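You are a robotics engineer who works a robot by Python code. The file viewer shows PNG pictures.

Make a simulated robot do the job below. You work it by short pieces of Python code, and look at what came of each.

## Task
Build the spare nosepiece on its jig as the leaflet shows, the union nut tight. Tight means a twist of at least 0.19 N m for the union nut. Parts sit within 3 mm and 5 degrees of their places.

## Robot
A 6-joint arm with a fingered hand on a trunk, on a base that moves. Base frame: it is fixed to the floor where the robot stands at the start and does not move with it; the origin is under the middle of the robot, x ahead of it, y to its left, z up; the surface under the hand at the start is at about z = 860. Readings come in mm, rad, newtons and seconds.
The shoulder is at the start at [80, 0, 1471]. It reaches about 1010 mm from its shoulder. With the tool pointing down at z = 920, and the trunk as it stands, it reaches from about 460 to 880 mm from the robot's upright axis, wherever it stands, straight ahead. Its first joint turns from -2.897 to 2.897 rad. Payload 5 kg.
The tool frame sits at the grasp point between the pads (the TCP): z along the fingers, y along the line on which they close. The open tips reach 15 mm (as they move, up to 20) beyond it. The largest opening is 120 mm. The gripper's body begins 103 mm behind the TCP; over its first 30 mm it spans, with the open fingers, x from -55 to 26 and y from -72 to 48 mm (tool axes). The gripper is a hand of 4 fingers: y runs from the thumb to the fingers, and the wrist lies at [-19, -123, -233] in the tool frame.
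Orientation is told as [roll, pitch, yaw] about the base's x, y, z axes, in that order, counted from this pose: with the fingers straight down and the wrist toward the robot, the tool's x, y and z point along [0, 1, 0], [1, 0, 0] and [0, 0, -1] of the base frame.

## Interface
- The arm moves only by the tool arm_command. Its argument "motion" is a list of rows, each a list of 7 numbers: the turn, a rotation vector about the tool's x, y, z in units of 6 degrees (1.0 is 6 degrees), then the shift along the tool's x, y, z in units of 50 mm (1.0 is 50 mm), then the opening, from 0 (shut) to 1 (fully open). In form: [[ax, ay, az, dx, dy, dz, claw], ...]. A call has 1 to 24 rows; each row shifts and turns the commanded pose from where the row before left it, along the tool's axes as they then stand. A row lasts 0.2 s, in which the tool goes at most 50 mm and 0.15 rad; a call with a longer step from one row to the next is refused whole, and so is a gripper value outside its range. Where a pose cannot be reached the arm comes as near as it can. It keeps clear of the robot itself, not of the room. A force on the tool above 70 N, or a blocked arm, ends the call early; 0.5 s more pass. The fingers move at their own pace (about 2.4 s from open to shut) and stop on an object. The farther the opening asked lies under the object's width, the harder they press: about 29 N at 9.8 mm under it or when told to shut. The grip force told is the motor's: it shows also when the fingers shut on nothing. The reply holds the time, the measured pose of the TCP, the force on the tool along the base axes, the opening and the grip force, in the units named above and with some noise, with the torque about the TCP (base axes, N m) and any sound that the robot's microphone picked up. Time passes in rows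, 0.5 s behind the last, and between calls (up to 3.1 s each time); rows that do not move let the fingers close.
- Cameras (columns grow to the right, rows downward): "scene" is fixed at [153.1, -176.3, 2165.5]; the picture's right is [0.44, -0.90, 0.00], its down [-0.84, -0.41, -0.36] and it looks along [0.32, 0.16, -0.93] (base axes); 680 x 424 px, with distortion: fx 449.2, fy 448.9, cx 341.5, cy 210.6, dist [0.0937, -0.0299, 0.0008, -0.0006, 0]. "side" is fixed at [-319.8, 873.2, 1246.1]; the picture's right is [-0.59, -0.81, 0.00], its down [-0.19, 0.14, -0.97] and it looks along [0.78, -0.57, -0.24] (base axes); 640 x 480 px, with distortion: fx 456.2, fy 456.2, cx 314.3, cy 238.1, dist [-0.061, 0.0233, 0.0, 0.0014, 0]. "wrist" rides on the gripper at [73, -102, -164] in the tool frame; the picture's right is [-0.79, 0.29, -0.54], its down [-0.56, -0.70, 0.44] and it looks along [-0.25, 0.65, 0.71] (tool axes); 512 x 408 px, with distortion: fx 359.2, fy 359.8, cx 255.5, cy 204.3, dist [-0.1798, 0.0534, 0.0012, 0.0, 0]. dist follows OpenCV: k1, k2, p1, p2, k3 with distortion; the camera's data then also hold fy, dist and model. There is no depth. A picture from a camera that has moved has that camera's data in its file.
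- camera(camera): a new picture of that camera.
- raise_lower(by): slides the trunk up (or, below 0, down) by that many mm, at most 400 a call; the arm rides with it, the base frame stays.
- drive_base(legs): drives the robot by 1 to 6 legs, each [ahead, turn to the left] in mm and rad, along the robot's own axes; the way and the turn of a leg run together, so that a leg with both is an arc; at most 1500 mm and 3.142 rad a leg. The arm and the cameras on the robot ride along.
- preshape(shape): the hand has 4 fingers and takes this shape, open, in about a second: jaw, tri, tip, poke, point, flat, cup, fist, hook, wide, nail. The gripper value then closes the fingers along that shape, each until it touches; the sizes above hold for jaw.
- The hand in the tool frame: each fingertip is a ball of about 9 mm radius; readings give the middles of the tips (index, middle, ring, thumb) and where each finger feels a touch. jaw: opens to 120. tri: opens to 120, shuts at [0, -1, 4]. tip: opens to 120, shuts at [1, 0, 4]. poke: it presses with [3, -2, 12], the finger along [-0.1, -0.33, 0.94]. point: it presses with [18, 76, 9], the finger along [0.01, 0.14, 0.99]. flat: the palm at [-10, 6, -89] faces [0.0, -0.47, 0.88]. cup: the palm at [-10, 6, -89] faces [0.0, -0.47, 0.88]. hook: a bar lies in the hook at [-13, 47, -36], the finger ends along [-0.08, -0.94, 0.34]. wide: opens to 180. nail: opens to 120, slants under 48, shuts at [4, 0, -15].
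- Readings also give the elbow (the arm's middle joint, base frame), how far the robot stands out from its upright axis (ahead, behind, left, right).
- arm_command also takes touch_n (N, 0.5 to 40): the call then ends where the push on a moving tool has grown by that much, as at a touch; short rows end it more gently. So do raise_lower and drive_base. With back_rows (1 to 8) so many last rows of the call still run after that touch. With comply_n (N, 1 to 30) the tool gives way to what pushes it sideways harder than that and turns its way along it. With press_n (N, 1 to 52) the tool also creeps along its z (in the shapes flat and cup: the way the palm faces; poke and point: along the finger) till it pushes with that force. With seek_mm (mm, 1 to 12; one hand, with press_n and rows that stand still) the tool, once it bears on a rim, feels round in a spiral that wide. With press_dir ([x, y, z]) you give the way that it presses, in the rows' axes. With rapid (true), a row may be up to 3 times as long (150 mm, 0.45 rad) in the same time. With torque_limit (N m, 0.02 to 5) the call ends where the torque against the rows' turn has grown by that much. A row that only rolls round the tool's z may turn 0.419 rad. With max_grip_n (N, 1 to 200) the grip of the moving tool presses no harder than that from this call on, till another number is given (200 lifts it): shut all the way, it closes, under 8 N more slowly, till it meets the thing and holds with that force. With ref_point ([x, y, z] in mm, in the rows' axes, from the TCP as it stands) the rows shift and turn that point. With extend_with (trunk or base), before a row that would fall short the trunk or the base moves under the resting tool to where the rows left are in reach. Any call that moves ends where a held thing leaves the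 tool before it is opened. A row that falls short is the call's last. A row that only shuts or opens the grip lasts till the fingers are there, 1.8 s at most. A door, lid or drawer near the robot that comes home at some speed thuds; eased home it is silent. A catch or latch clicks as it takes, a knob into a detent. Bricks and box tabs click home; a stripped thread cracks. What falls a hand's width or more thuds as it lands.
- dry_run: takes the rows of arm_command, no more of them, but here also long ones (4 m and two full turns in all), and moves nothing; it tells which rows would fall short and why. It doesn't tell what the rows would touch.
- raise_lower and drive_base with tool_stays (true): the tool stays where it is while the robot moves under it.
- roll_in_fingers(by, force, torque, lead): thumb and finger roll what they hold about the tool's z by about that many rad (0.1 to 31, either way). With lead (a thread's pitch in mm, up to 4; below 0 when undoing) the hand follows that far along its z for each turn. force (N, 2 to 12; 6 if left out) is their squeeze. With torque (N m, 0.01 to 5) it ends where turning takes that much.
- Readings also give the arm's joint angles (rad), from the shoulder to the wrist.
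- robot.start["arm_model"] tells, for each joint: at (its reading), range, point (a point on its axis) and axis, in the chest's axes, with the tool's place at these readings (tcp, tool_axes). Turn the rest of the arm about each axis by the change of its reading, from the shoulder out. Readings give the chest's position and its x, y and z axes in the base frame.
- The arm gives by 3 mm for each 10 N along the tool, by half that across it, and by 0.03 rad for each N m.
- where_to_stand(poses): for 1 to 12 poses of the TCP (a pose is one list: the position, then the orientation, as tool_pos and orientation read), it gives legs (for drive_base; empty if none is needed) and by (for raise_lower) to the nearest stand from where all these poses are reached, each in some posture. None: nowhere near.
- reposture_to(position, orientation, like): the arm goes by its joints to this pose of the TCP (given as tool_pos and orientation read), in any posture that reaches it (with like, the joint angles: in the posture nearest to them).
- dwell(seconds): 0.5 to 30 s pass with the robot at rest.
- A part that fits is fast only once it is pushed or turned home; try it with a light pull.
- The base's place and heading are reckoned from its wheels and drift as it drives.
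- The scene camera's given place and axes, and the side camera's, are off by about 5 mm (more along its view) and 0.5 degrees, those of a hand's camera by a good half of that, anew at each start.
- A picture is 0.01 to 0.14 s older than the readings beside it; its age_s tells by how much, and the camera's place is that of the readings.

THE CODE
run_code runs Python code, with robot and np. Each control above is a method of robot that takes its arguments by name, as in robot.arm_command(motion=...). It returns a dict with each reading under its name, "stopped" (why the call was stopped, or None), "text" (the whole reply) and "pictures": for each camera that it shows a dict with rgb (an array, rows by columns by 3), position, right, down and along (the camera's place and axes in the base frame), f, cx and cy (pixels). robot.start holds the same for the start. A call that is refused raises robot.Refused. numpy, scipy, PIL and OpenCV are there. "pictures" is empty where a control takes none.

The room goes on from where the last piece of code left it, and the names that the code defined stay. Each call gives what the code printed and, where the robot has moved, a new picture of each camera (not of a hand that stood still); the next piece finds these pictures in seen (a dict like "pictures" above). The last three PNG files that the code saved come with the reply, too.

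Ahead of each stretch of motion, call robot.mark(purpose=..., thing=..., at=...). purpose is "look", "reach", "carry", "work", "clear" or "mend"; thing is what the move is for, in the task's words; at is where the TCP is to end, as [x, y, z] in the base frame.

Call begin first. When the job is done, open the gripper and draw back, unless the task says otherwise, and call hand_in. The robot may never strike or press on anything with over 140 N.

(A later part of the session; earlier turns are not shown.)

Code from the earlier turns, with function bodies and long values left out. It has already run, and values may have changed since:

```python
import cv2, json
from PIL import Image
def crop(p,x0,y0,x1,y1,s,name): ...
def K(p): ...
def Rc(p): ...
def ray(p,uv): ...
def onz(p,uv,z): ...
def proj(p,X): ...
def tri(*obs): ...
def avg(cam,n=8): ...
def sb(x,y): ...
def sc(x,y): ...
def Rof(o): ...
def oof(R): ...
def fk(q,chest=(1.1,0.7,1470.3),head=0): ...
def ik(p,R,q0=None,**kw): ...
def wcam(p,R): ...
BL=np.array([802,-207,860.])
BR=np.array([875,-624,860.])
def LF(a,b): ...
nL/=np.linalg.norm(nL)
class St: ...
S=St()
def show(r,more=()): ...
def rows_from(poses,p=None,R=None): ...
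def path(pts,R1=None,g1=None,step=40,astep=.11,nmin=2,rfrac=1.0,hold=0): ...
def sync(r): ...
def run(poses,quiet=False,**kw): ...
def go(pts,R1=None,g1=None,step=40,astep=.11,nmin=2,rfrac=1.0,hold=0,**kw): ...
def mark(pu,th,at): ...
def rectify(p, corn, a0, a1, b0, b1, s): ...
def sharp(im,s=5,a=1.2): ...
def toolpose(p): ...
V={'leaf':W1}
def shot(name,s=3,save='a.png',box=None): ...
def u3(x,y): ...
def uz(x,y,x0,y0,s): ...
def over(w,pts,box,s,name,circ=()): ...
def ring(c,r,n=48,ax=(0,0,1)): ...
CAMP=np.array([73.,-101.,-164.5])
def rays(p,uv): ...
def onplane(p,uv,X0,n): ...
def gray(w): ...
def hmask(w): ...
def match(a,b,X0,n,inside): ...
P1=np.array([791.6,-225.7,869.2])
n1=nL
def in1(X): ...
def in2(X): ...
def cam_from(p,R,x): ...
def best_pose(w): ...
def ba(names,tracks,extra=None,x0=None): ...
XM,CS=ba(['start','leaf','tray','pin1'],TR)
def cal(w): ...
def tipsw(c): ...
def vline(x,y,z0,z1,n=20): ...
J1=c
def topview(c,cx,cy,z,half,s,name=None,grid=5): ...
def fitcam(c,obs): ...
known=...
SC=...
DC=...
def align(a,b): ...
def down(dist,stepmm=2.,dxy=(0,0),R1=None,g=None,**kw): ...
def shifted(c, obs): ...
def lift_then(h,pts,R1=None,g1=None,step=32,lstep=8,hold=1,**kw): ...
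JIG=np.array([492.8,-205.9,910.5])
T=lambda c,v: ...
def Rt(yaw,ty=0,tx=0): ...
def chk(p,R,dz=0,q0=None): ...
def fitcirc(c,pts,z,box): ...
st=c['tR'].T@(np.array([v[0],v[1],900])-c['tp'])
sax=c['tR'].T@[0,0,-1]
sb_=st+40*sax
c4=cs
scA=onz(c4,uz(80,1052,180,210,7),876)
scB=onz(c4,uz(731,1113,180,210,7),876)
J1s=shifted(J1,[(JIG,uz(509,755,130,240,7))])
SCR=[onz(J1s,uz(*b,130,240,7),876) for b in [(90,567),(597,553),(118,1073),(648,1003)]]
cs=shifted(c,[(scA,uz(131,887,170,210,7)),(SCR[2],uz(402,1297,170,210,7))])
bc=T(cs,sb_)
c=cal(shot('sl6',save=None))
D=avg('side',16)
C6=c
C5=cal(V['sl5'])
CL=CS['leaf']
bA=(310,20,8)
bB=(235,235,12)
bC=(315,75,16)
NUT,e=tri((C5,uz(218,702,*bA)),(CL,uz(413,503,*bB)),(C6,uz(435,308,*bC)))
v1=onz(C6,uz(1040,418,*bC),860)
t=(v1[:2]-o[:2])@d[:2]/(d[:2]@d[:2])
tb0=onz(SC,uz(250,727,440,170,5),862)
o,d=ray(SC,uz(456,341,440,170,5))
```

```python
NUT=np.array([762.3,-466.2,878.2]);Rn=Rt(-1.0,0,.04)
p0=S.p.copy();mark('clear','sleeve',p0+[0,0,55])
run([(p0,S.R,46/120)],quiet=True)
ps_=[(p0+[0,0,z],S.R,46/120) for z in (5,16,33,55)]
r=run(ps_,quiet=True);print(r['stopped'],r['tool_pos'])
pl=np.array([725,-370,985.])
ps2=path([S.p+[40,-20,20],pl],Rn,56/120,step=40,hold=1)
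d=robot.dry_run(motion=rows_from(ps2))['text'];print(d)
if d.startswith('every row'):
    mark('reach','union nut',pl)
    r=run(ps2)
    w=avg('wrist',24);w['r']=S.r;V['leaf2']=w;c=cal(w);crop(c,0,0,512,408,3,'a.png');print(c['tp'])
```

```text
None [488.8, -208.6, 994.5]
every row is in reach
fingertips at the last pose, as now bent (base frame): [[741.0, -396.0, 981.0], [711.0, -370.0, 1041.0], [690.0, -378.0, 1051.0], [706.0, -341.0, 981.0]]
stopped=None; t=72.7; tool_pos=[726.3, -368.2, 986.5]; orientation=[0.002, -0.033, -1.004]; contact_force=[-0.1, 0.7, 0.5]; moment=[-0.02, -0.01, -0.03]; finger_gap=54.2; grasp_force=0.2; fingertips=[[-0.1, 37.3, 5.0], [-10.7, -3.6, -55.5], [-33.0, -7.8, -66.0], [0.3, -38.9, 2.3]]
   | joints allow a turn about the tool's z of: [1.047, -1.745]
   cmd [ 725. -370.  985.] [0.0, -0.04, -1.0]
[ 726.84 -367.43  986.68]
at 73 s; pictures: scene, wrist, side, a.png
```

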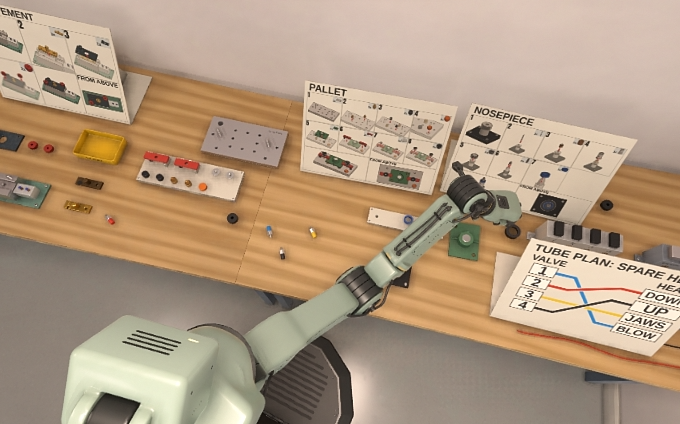

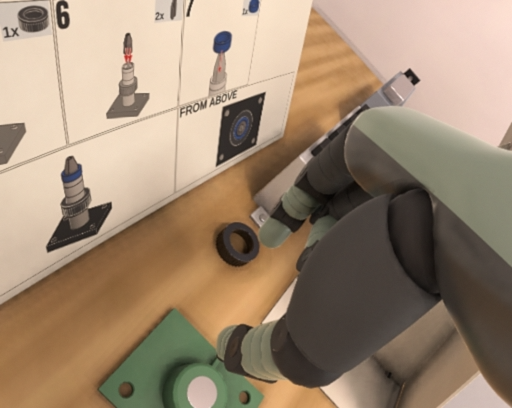

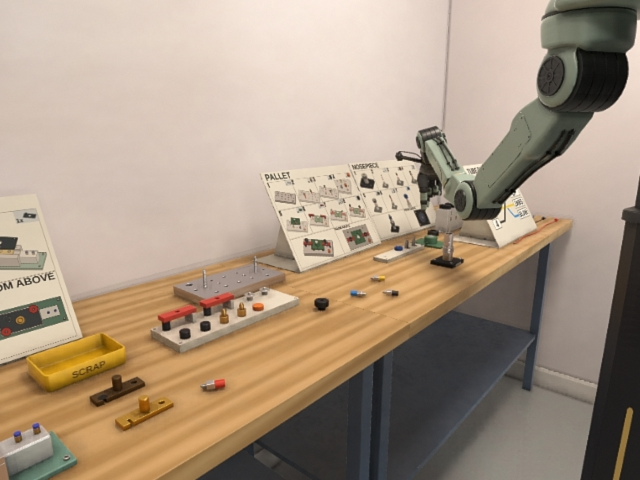

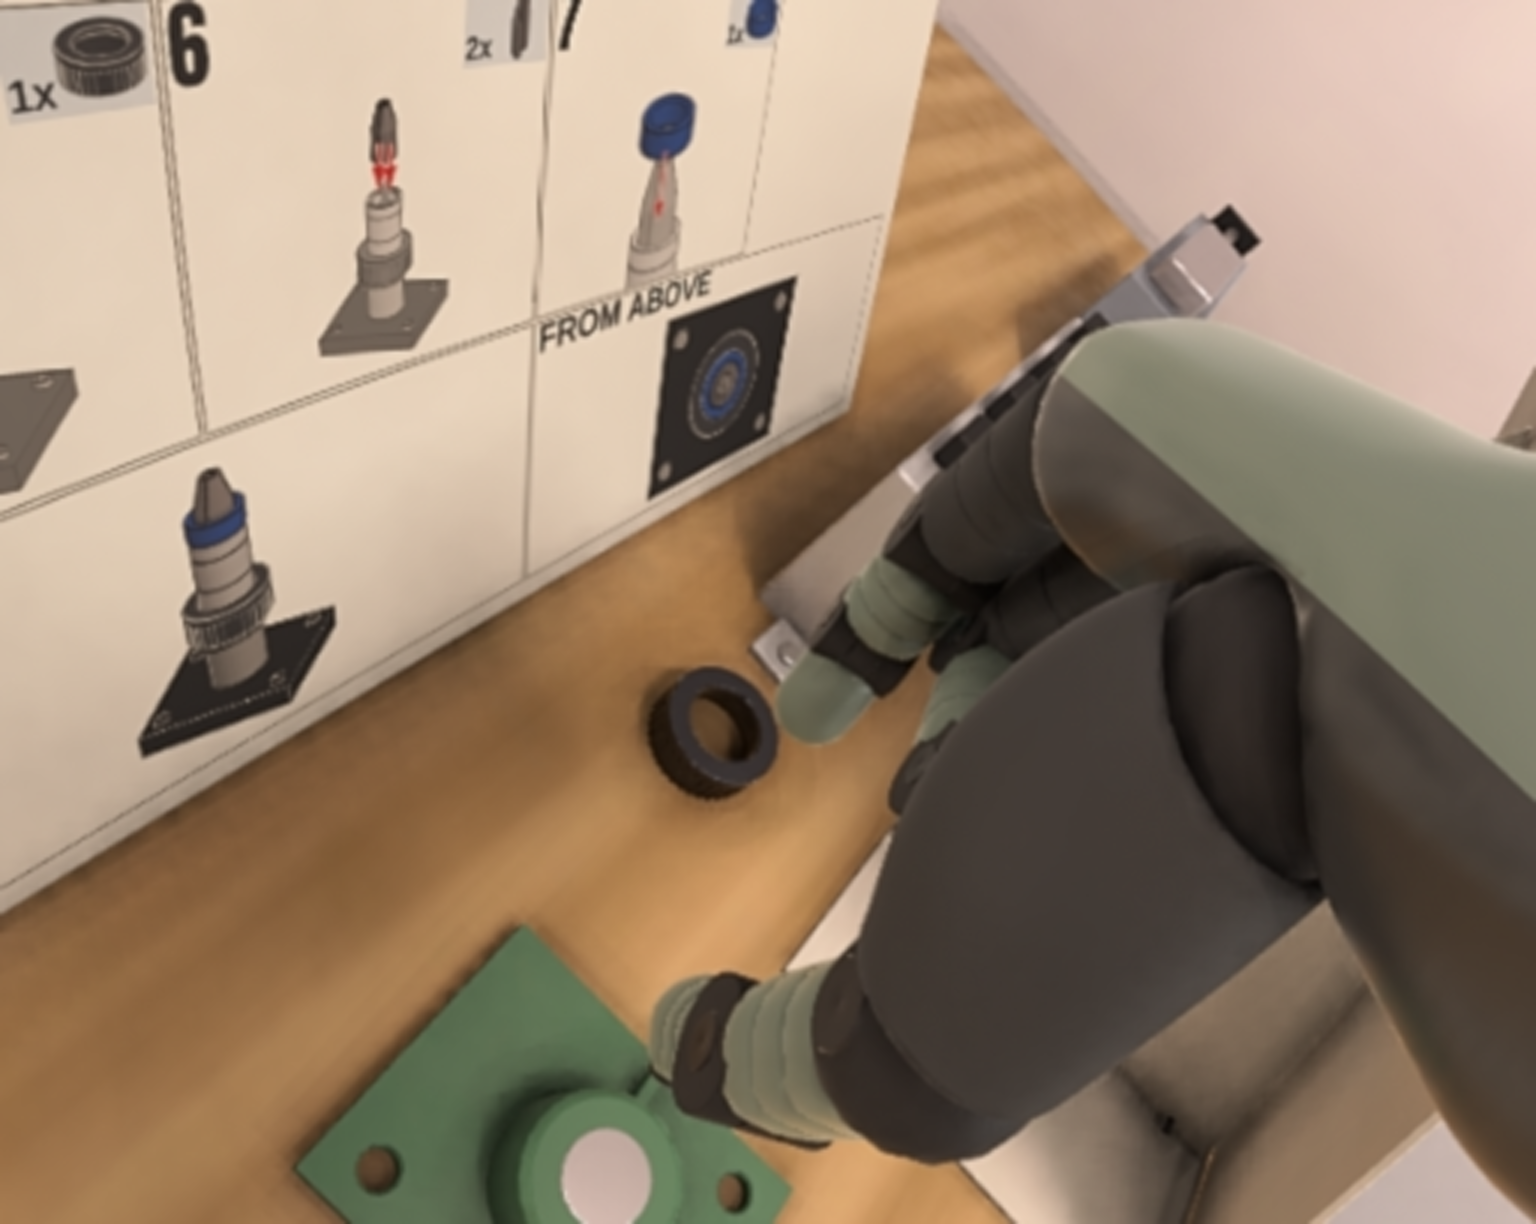

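```python
L2=c
pts=np.array([onplane(c,[u3(*p)],P1+[2,1.5,-3.4],n1)[0] for p in [(204,435),(533,321),(526,577),(884,215)]]);print(pts)
eu=(BR-BL)/np.linalg.norm(BR-BL);ev=np.cross(nL,eu);ev*=np.sign(ev[2])
def planeview(c,uv,hw,hh,s):
    X0=onplane(c,[uv],P1+[2,1.5,-3.4],n1)[0];A_,B_=np.meshgrid(np.arange(-hw,hw,1/s),np.arange(-hh,hh,1/s))
    X=X0+A_.reshape(-1,1)*eu-B_.reshape(-1,1)*ev
    m=proj(c,X).reshape(A_.shape+(2,)).astype(np.float32)
    im=cv2.remap(np.ascontiguousarray(c['rgb']),m[...,0],m[...,1],cv2.INTER_LANCZOS4)
    return sharp(np.clip((im/255.)**.75*270,0,255),s*.7,1.0)
Image.fromarray(np.hstack([planeview(c,u3(225,610),36,42,11),planeview(c,u3(722,385),36,42,11)])).save('a.png')
Image.fromarray(np.hstack([planeview(c,u3(385,225),28,38,13),planeview(c,u3(660,190),28,38,13)])).save('b.png')
crop(c,205,210,275,275,14,'c.png')
```

```text
[[ 857.54 -319.91  952.28]
 [ 874.31 -416.39  952.06]
 [ 833.99 -428.01  874.43]
 [ 908.15 -611.62  951.46]]
at 73 s; pictures: a.png, b.png, c.png
```

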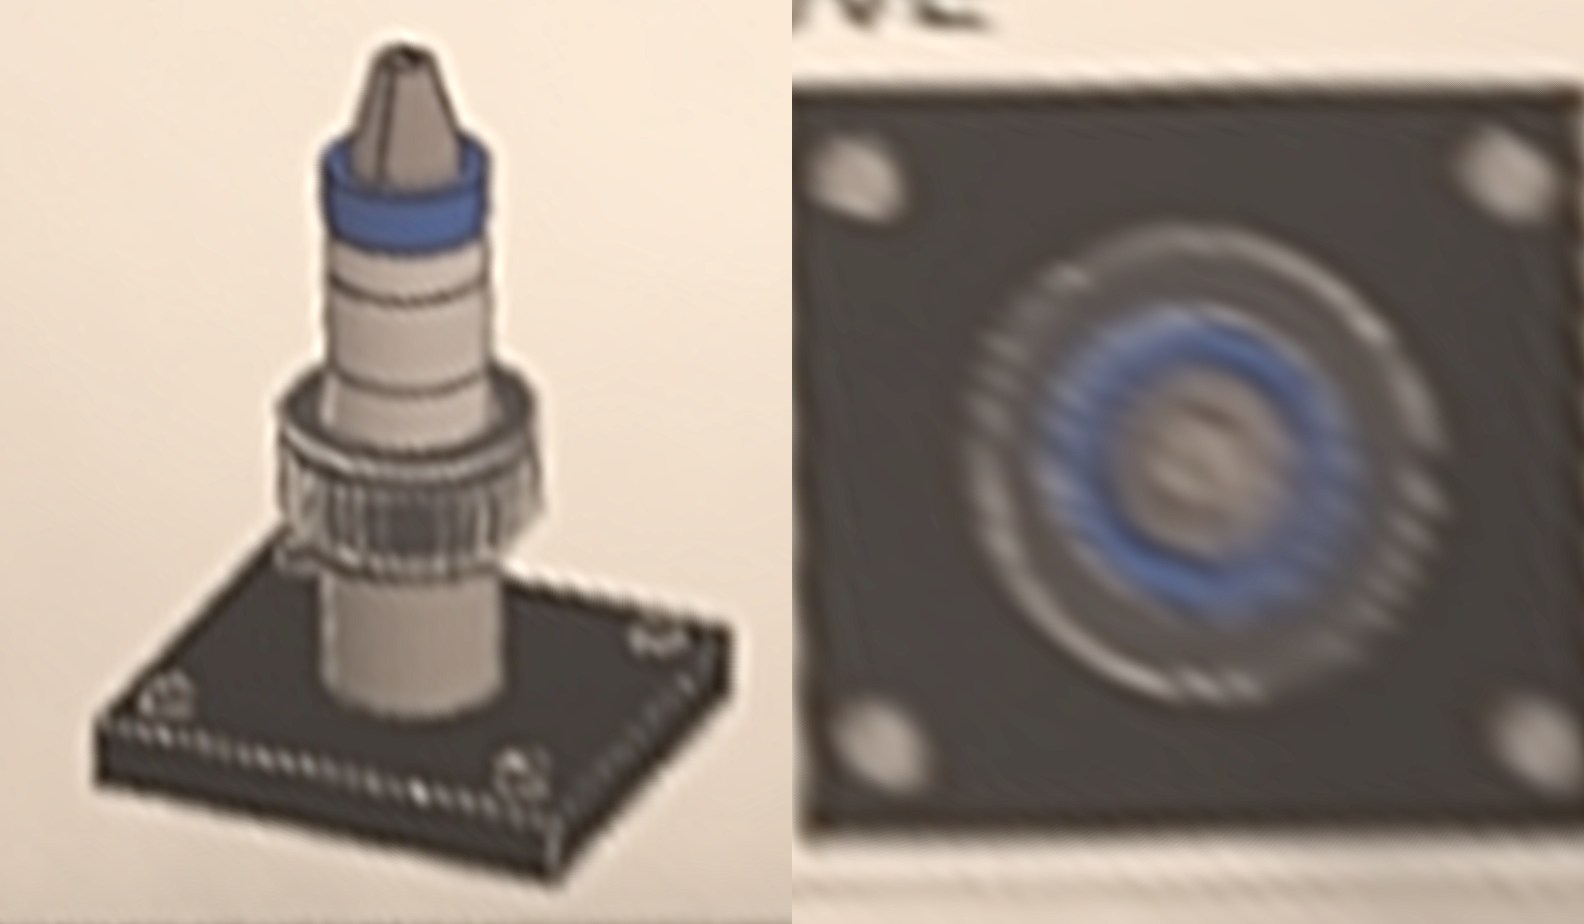

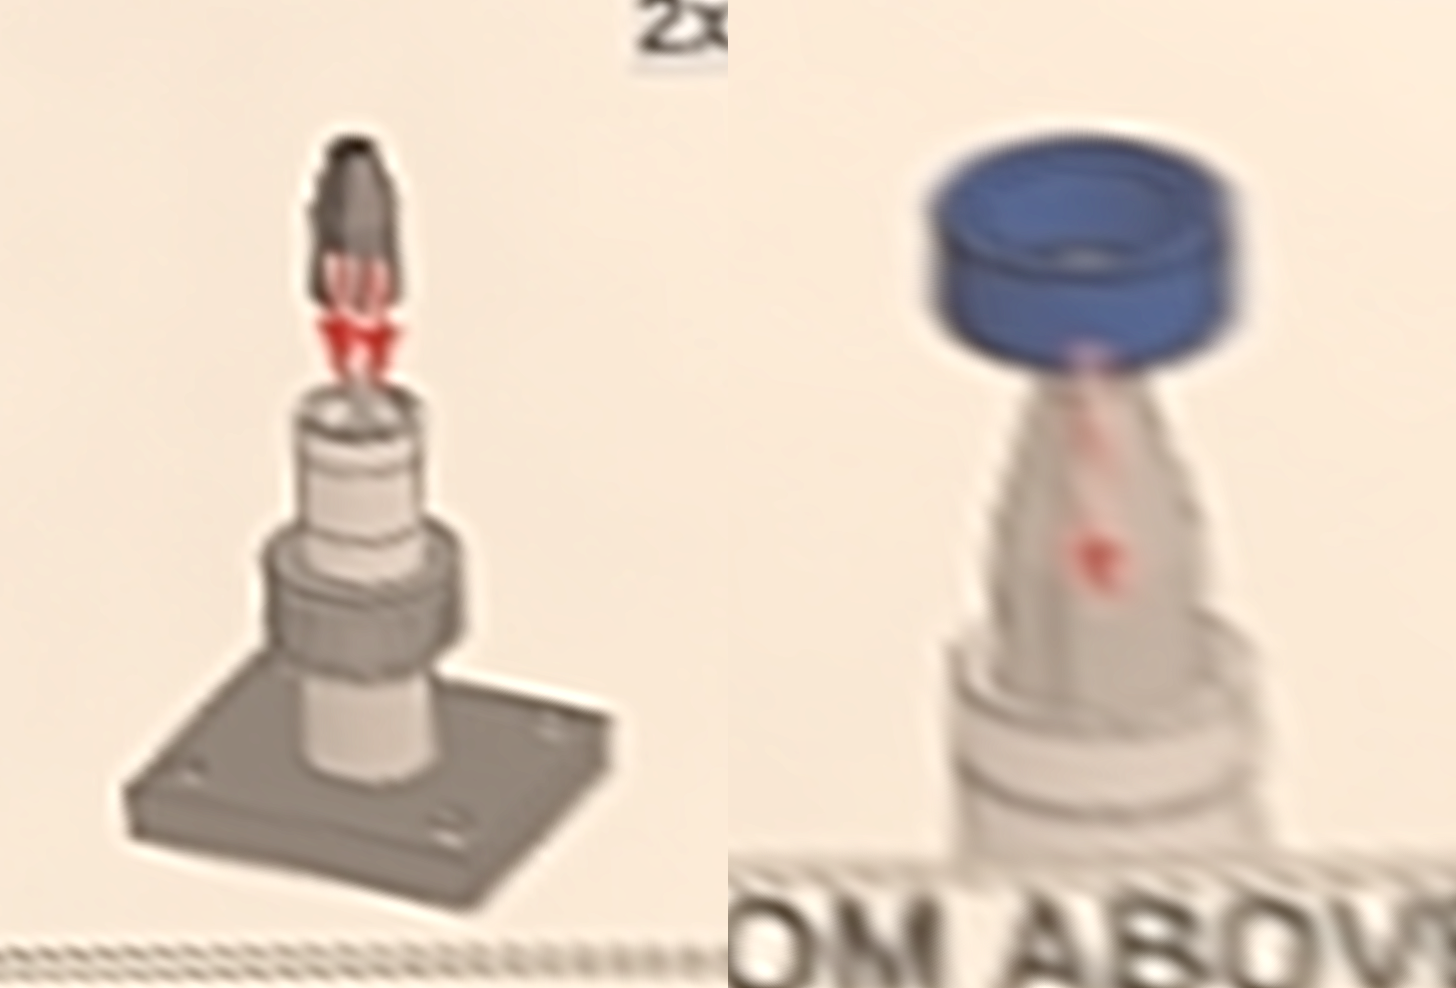

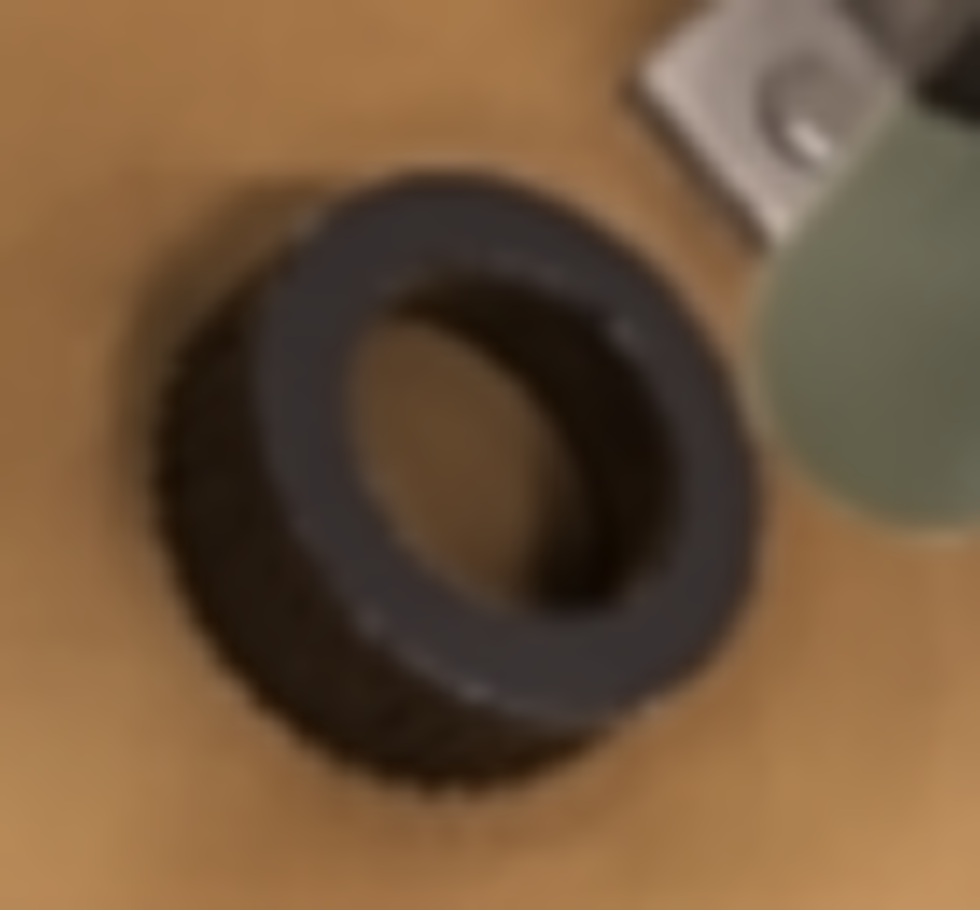

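```python
bN=(205,210,14)
v,e=fitcirc(c,[(250,350),(763,520),(440,168),(580,725),(660,290),(370,628)],878.2,bN);print(v,e)
print(fitcirc(c,[(345,400),(682,480),(470,268),(570,615)],878.2,bN),fitcirc(c,[(152,480),(450,795),(245,690)],860,bN))
NUT=np.array([762.3,-466.,878.2]);NUT[:2]=(NUT[:2]+v[:2])/2
tgt=np.array([NUT[0],NUT[1],872.8])-Rn@[.6,-1,4]
off=np.array([1.3,2.0,1.3])
ps2=path([tgt-off+[-6,14,50],tgt-off+[0,0,22],tgt-off],None,56/120,step=22,hold=1)
d=robot.dry_run(motion=rows_from(ps2))['text'];print(d)
if d.startswith('every row'):
    mark('reach','union nut',tgt)
    r=run(ps2)
    c=cal(shot('nut1',save=None));print(c['tp'],tgt)
    over(c,tipsw(c)+[NUT],(180,200,340,370),7,'a.png',[ring(NUT,21),ring(NUT,13.5),ring(NUT-[0,0,18],21)])
```

```text
[ 763.28 -463.83   20.7 ] 0.67
(array([ 763.24, -464.31,   13.45]), np.float64(0.31)) (array([ 763.67, -467.04,   21.16]), np.float64(0.0))
every row is in reach
fingertips at the last pose, as now bent (base frame): [[780.0, -498.0, 872.0], [748.0, -468.0, 930.0], [727.0, -476.0, 941.0], [740.0, -435.0, 871.0]]
stopped=None; t=75.2; tool_pos=[759.7, -467.9, 875.1]; orientation=[0.005, -0.037, -1.002]; contact_force=[-0.3, -0.5, 1.6]; moment=[0.04, 0.01, 0.02]; finger_gap=54.2; grasp_force=0.2; fingertips=[[-0.1, 37.3, 5.0], [-10.7, -3.6, -55.5], [-33.0, -7.8, -66.0], [0.3, -38.9, 2.3]]
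   | touch: [-, -, -, [3.8, -42.0, 14.9]]
   | joints allow a turn about the tool's z of: [0.175, -0.698]
   cmd [ 761.44 -467.95  875.54] [0.0, -0.04, -1.0]
[ 760.3  -467.03  875.89] [ 762.74 -465.95  876.84]
at 75 s; pictures: scene, wrist, side, a.png
```

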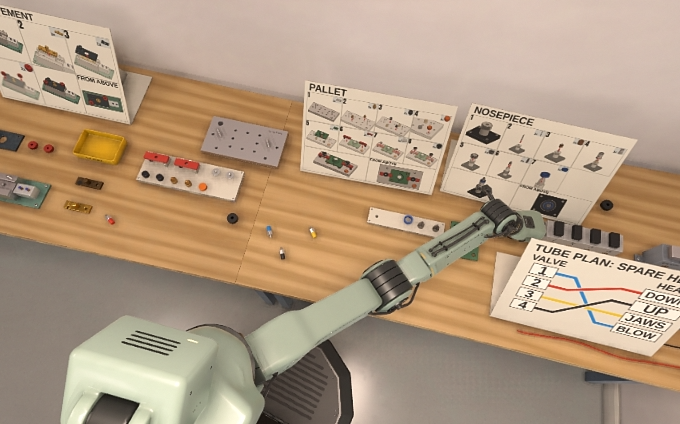

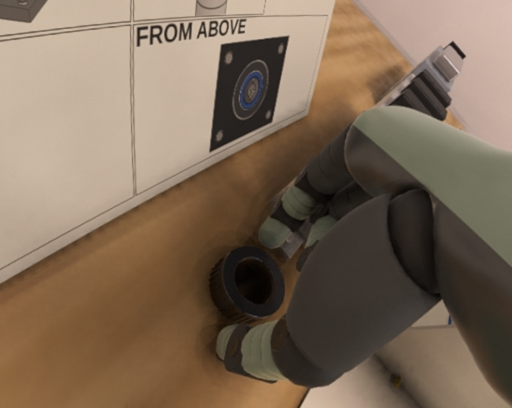

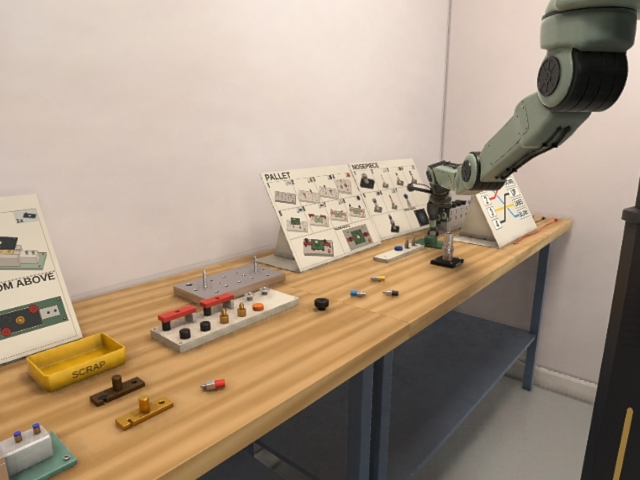

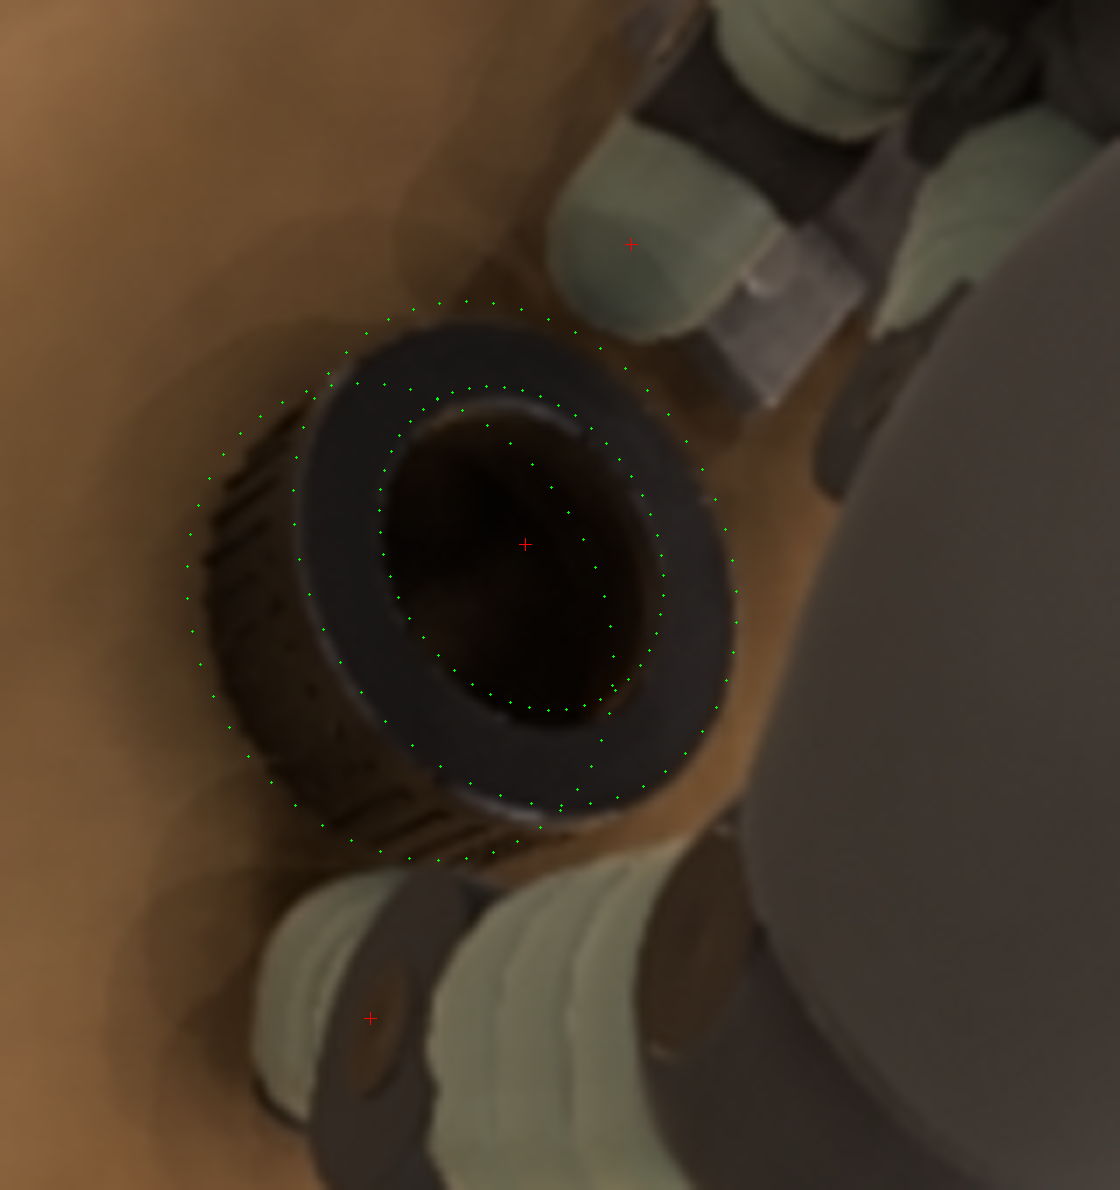

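```python
Image.fromarray(planeview(c,(251,91),36,40,13)).save('b.png')
b7=(180,200,7)
for z in (876.5,878):
    v,e=fitcirc(c,[(298,520),(737,640),(470,320),(570,822),(370,705),(650,415)],z,b7);print(z,v,e,fitcirc(c,[(203,580),(450,863),(275,775)],860,b7))
t=c['tR'].T@(np.array([v[0],v[1],872])-c['tp']);print(t)
d=S.R@np.array([t[0]-.7,t[1]+.8,0]);d[2]=2.2;print(d)
p=S.p+d;mark('reach','union nut',p)
r=run([(p,S.R,56/120),(p,S.R,46/120),(p,S.R,0),(p,S.R,0),(p,S.R,0)],max_grip_n=12)
c=cal(shot('nut2',save=None));print(c['tp'])
over(c,tipsw(c)+[NUT],(180,200,340,370),7,'a.png',[ring(NUT,21),ring(NUT,13.5),ring(NUT-[0,0,18],21)])
```

```text
876.5 [ 761.42 -465.63   20.82] 0.41 (array([ 761.74, -465.68,   20.64]), np.float64(0.0))
878 [ 761.45 -464.41   20.63] 0.4 (array([ 761.74, -465.68,   20.64]), np.float64(0.0))
[ 2.37 -1.75  3.83]
[0.89 1.71 2.2 ]
stopped=None; t=77.1; tool_pos=[761.0, -465.1, 877.8]; orientation=[0.003, -0.037, -1.002]; contact_force=[0.9, 0.0, 0.4]; moment=[-0.01, 0.01, 0.02]; finger_gap=39.4; grasp_force=12.1; fingertips=[[0.9, 27.1, 4.0], [-13.0, -3.7, -68.1], [-32.9, -6.9, -75.8], [1.6, -27.6, 3.1]]
   | mean force: [0.26, 0.03, 0.18]
   | touch: [[0.1, 21.3, 4.0], -, -, [0.8, -19.7, 3.6]]
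   | joints allow a turn about the tool's z of: [0.175, -0.698]
   cmd [ 762.33 -466.24  877.74] [0.0, -0.04, -1.0]
[ 763.   -465.69  876.38]
at 77 s; pictures: scene, wrist, side, b.png, a.png
```

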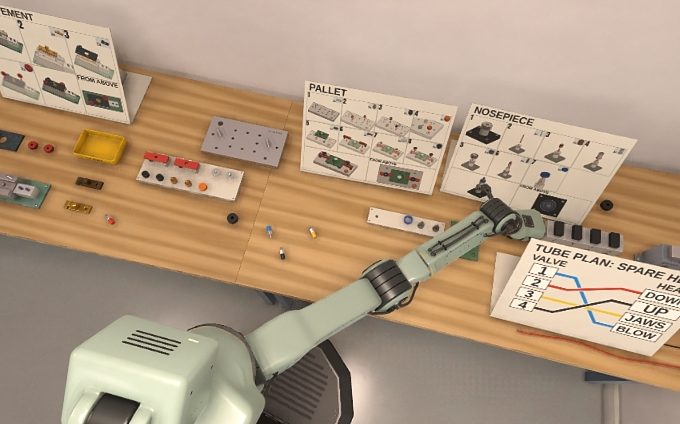

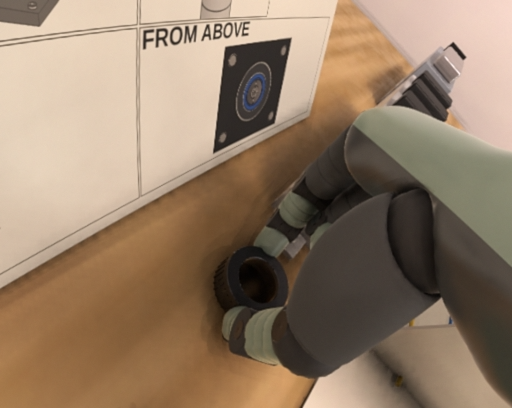

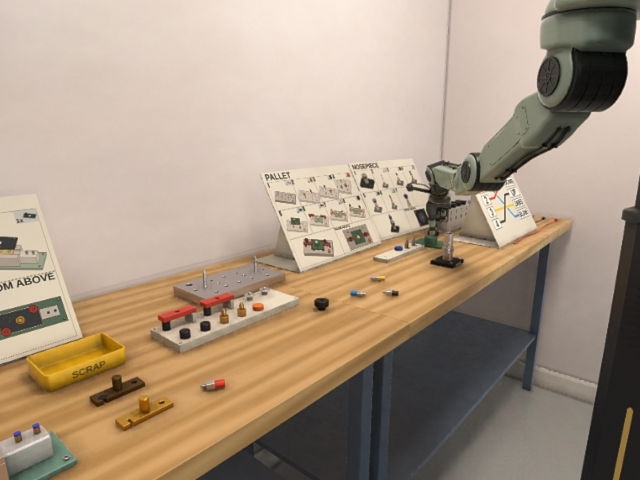

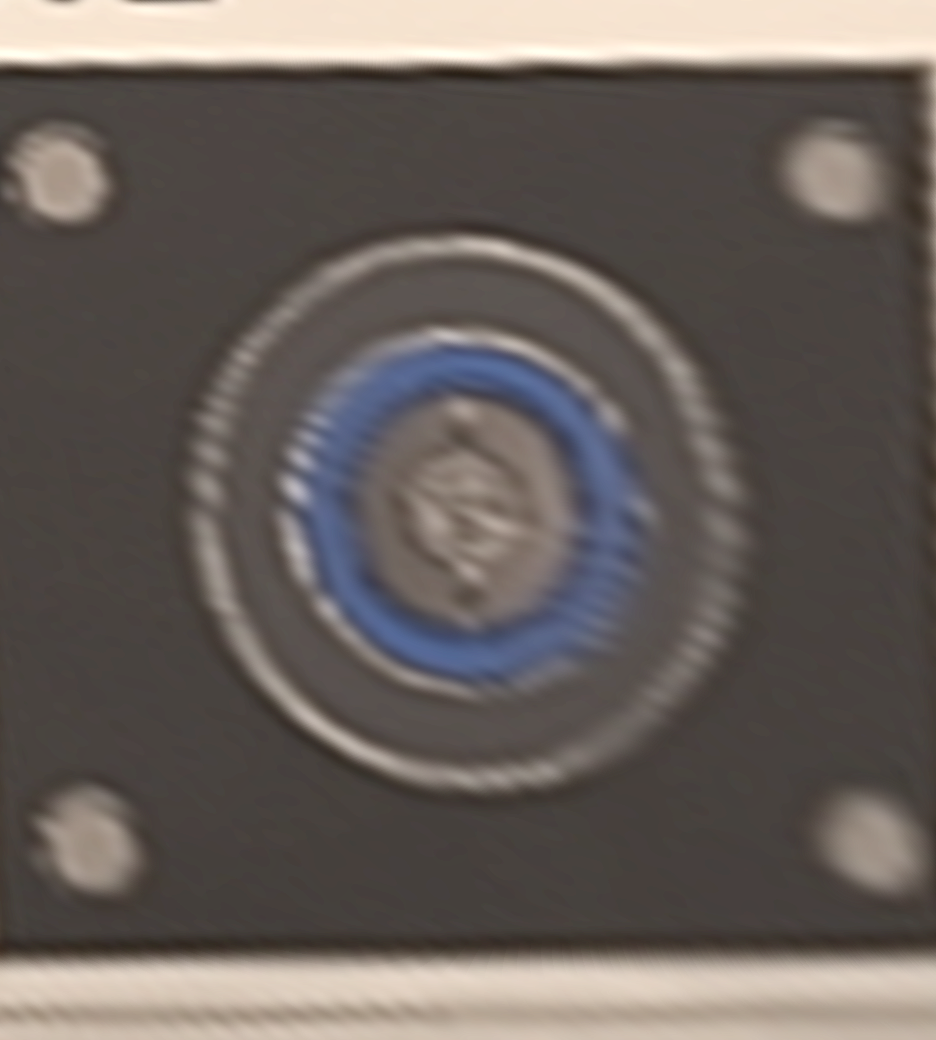

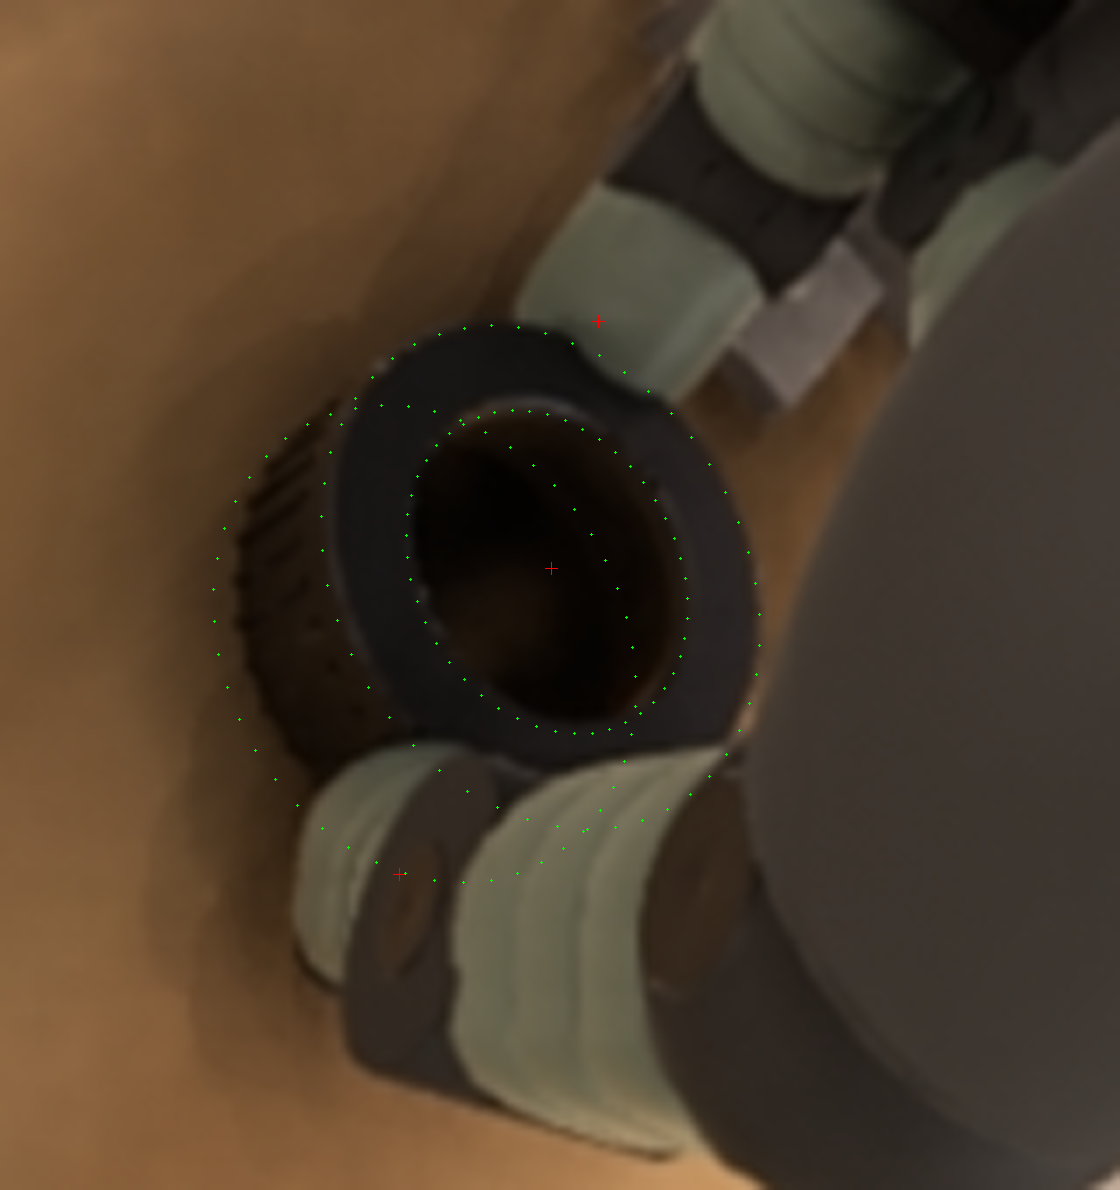

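```python
v,e=fitcirc(c,[(335,520),(757,620),(495,320),(400,705),(700,440)],876.5,b7);print(v,e,fitcirc(c,[(415,545),(683,590),(530,400),(580,722)],876.5,b7))
nt=c['tR'].T@(np.array([v[0],v[1],876.5])-c['tp']);nax=c['tR'].T@[0,0,-1];print(nt,nax)
for dz in (-40,0,40,80):
    print(dz)
    for nm,p,yaw in [('j2',(672,-256,888),1.8),('j1',(662,-213,888),1.8),('j1 up',(662,-213,950),1.8),('j1',(662,-213,888),-1.34),('j2',(672,-256,888),-1.34),('jig',(493,-206,1010),.23),('nutjig',(493,-206,915),-.3)]:
        print('  ',nm,yaw,chk(p,Rt(yaw,0,.04),dz))
```

```text
[ 763.33 -467.4    20.7 ] 0.21 (array([ 763.42, -467.11,   13.38]), np.float64(0.32))
[-0.64  1.62 -0.05] [-0.   -0.04  1.  ]
-40
   j2 1.8 q=[ 0.54  1.07  0.    0.21  0.48 -1.64 -2.38] e=0.173 elbow=[ 405. -192. 1271.] wrist=[ 675. -353. 1137.]
   j1 1.8 q=[ 0.49  1.06  0.    0.21  0.5  -1.67 -2.34] e=0.090 elbow=[ 411. -176. 1265.] wrist=[ 687. -324. 1128.]
   j1 up 1.8 q=[ 0.49  1.14  0.    0.21  0.51 -1.79 -2.29] e=0.022 elbow=[ 421. -182. 1294.] wrist=[ 705. -334. 1181.]
   j1 -1.34 q=[ 0.17  0.42  0.    1.39 -0.62 -1.51  1.11] e=0.000 elbow=[ 278.  -33. 1074.] wrist=[ 613.  -89. 1116.]
   j2 -1.34 q=[ 0.24  0.47  0.    1.31 -0.6  -1.45  1.07] e=0.000 elbow=[ 292.  -51. 1084.] wrist=[ 623. -132. 1116.]
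   jig 0.23 q=[ 0.73  0.17  0.    2.14  0.56 -1.83 -0.67] e=0.000 elbow=[ 162.  -72. 1036.] wrist=[ 369. -255. 1238.]
   nutjig -0.3 q=[ 0.59 -0.05  0.    2.1   0.18 -1.38 -0.26] e=0.000 elbow=[  95.   -8. 1022.] wrist=[ 361. -185. 1143.]
0
   j2 1.8 q=[ 0.53  1.03  0.    0.21  0.47 -1.55 -2.41] e=0.224 elbow=[ 398. -187. 1293.] wrist=[ 663. -344. 1144.]
   j1 1.8 q=[ 0.49  1.01  0.    0.21  0.5  -1.59 -2.37] e=0.142 elbow=[ 404. -172. 1287.] wrist=[ 673. -316. 1135.]
   j1 up 1.8 q=[ 0.49  1.09  0.    0.21  0.5  -1.71 -2.32] e=0.064 elbow=[ 415. -178. 1316.] wrist=[ 694. -328. 1186.]
   j1 -1.34 q=[ 0.17  0.41  0.    1.29 -0.63 -1.42  1.18] e=0.000 elbow=[ 276.  -32. 1112.] wrist=[ 613.  -89. 1116.]
   j2 -1.34 q=[ 0.24  0.46  0.    1.2  -0.62 -1.35  1.14] e=0.000 elbow=[ 291.  -51. 1123.] wrist=[ 623. -132. 1116.]
   jig 0.23 q=[ 0.73  0.12  0.    2.08  0.55 -1.73 -0.74] e=0.000 elbow=[ 146.  -57. 1071.] wrist=[ 369. -255. 1238.]
   nutjig -0.3 q=[ 0.59 -0.09  0.    2.01  0.19 -1.26 -0.28] e=0.000 elbow=[  84.   -2. 1061.] wrist=[ 361. -185. 1143.]
40
   j2 1.8 q=[ 0.53  0.98  0.    0.21  0.47 -1.47 -2.44] e=0.280 elbow=[ 390. -182. 1315.] wrist=[ 649. -334. 1152.]
   j1 1.8 q=[ 0.49  0.96  0.    0.21  0.49 -1.5  -2.4 ] e=0.199 elbow=[ 396. -167. 1310.] wrist=[ 659. -307. 1142.]
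   j1 up 1.8 q=[ 0.49  1.04  0.    0.21  0.5  -1.63 -2.35] e=0.113 elbow=[ 408. -174. 1337.] wrist=[ 681. -321. 1193.]
   j1 -1.34 q=[ 0.17  0.41  0.    1.16 -0.65 -1.33  1.25] e=0.000 elbow=[ 278.  -32. 1153.] wrist=[ 613.  -89. 1116.]
   j2 -1.34 q=[ 0.24  0.47  0.    1.07 -0.64 -1.25  1.22] e=0.000 elbow=[ 294.  -51. 1165.] wrist=[ 623. -132. 1116.]
   jig 0.23 q=[ 0.73  0.07  0.    2.    0.54 -1.63 -0.8 ] e=0.000 elbow=[ 132.  -45. 1107.] wrist=[ 369. -255. 1238.]
   nutjig -0.3 q=[ 0.59 -0.1   0.    1.91  0.2  -1.15 -0.31] e=0.000 elbow=[  78.    2. 1101.] wrist=[ 361. -185. 1143.]
80
   j2 1.8 q=[ 0.53  0.93  0.    0.21  0.47 -1.38 -2.46] e=0.342 elbow=[ 382. -176. 1338.] wrist=[ 635. -324. 1160.]
   j1 1.8 q=[ 0.49  0.92  0.    0.21  0.49 -1.41 -2.42] e=0.263 elbow=[ 387. -161. 1333.] wrist=[ 643. -297. 1151.]
   j1 up 1.8 q=[ 0.49  0.99  0.    0.21  0.49 -1.55 -2.38] e=0.167 elbow=[ 400. -170. 1360.] wrist=[ 667. -312. 1200.]
   j1 -1.34 q=[ 0.17  0.44  0.    1.01 -0.67 -1.22  1.34] e=0.000 elbow=[ 285.  -34. 1198.] wrist=[ 613.  -89. 1116.]
   j2 -1.34 q=[ 0.24  0.5   0.    0.9  -0.67 -1.14  1.31] e=0.000 elbow=[ 304.  -54. 1212.] wrist=[ 623. -132. 1116.]
   jig 0.23 q=[ 0.73  0.04  0.    1.92  0.54 -1.53 -0.86] e=0.000 elbow=[ 123.  -36. 1145.] wrist=[ 369. -255. 1238.]
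   nutjig -0.3 q=[ 0.59 -0.11  0.    1.8   0.21 -1.03 -0.33] e=0.000 elbow=[  76.    4. 1142.] wrist=[ 361. -185. 1143.]
at 77 s; pictures: none, as the robot has not moved
```

```python
mark('carry','union nut',[493,-206,922])
r=robot.raise_lower(by=120);show(r,['chest position']);S.r=r;S.p=S.p+[0,0,120]
Rj=Rt(.45,0,.04)
tg=np.array([JIG[0],JIG[1],996])-Rj@nt
if not r['stopped'] and r['grasp_force']>5 and r['finger_gap']>30:
    ps2=path([S.p+[-50,110,8],[560,-240,1004],tg],Rj,step=36,astep=.13,hold=1)
    print(len(ps2))
    for pp,RR,g in ps2[::2]:
        w_=pp+RR@[-19,-123,-233];cm=pp+RR@CAMP;print(pp.round(),round(oof(RR)[2],2),'wrist',w_.round(),round(np.linalg.norm(w_[:2]-[648,-456])))
    print(robot.dry_run(motion=rows_from(ps2[:24]))['text'])
```

```text
stopped=None; t=79.2; tool_pos=[763.6, -464.8, 995.0]; orientation=[0.003, -0.037, -1.002]; contact_force=[0.3, -0.2, -0.5]; moment=[0.0, 0.04, -0.03]; finger_gap=39.4; grasp_force=12.1; fingertips=[[0.9, 27.1, 4.0], [-11.4, -2.5, -69.2], [-32.5, -5.6, -78.2], [-0.2, -28.7, 3.2]]; chest position=[0.6, -0.8, 1459.9]
   | touch: [[-0.6, 20.7, 4.0], -, -, [0.4, -19.3, 3.3]]
15
[ 759. -460.  998.] -0.97 wrist [ 669. -361. 1226.] 97
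[ 738. -414. 1002.] -0.78 wrist [ 631. -334. 1229.] 123
[ 701. -357. 1004.] -0.53 wrist [ 578. -307. 1232.] 165
[ 652. -311. 1005.] -0.27 wrist [ 520. -293. 1233.] 207
[ 598. -270. 1004.] -0.02 wrist [ 466. -286. 1232.] 249
[ 542. -232. 1001.] 0.23 wrist [ 418. -281. 1229.] 289
[ 498. -209.  997.] 0.42 wrist [ 385. -281. 1225.] 316
[ 491. -206.  996.] 0.45 wrist [ 380. -281. 1224.] 320
every row is in reach
fingertips at the last pose, as now bent (base frame): [[515.0, -192.0, 993.0], [491.0, -218.0, 1064.0], [497.0, -238.0, 1073.0], [466.0, -216.0, 991.0]]
at 79 s; pictures: scene, wrist, side
```

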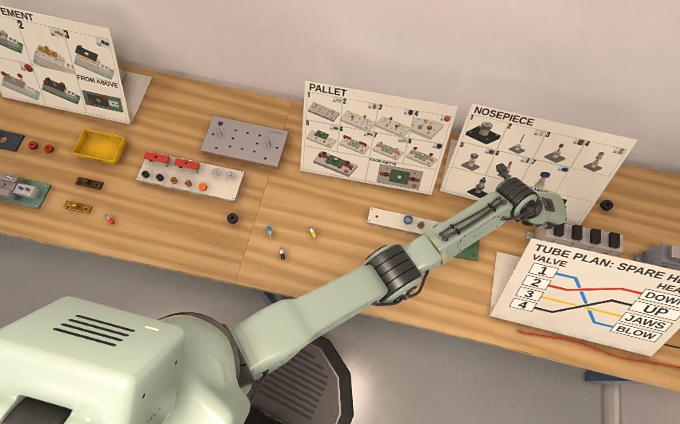

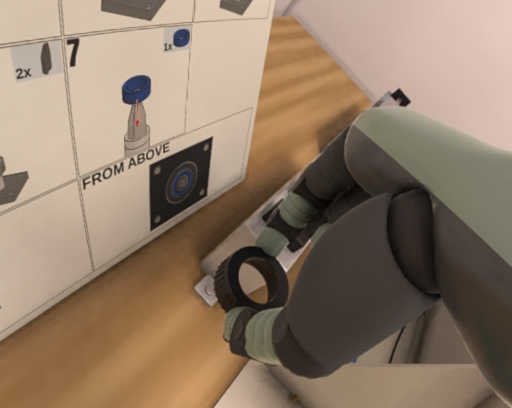

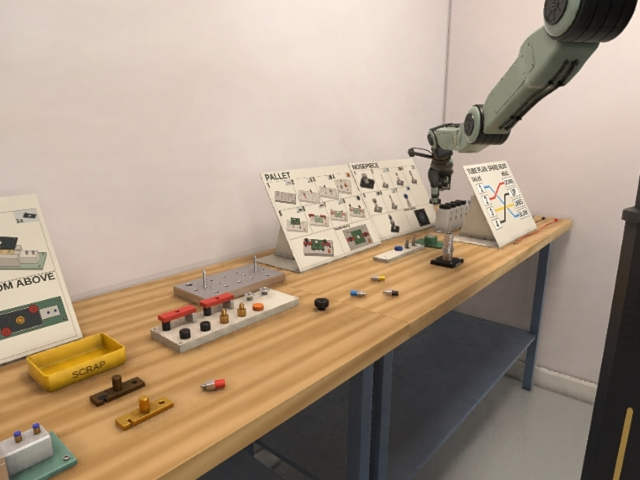

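```python
ps2=path([S.p+[-50,110,8],[560,-240,1006],tg+[0,0,2]],Rj,step=36,astep=.13)
ps2+=[(tg-[0,0,z],Rj,0) for z in (1,8,16,22,25,25)]
r=run(ps2)
c=cal(shot('nut3',save=None));print(c['tp'],oof(c['tR']).round(4).tolist(),T(c,nt))
STOP=JIG+[0,0,40]
over(c,[STOP,T(c,nt)],(150,220,320,390),7,'a.png',[ring(STOP,13.25),ring(JIG,16),ring(T(c,nt),13.4,ax=c['tR']@nax),ring(T(c,nt),20.7,ax=c['tR']@nax),ring(T(c,nt+16.5*nax),20.7,ax=c['tR']@nax)])
D=avg('side',16);DC['rgb']=D['rgb'];over(DC,[JIG,STOP,T(c,nt),T(c,nt+16.5*nax)],(425,200,475,275),14,'c.png')
```

```text
stopped=None; t=83.3; tool_pos=[491.0, -202.8, 970.9]; orientation=[0.002, -0.045, 0.447]; contact_force=[-0.3, -0.4, -1.3]; moment=[0.0, 0.0, -0.02]; finger_gap=39.2; grasp_force=11.6; fingertips=[[0.9, 27.1, 4.0], [-11.4, -2.5, -69.2], [-32.5, -5.6, -78.2], [-0.2, -28.7, 3.2]]
   | touch: [[-0.2, 21.7, 3.6], -, -, [2.0, -20.4, 3.3]]
   | joints allow a turn about the tool's z of: [2.269, -0.524]
   cmd [ 491.07 -206.02  970.88] [-0.0, -0.04, 0.45]
[ 490.6 -205.1  971.6] [0.0014, -0.0449, 0.4471] [ 492.34 -204.99  971.72]
at 83 s; pictures: scene, wrist, side, a.png, c.png
```

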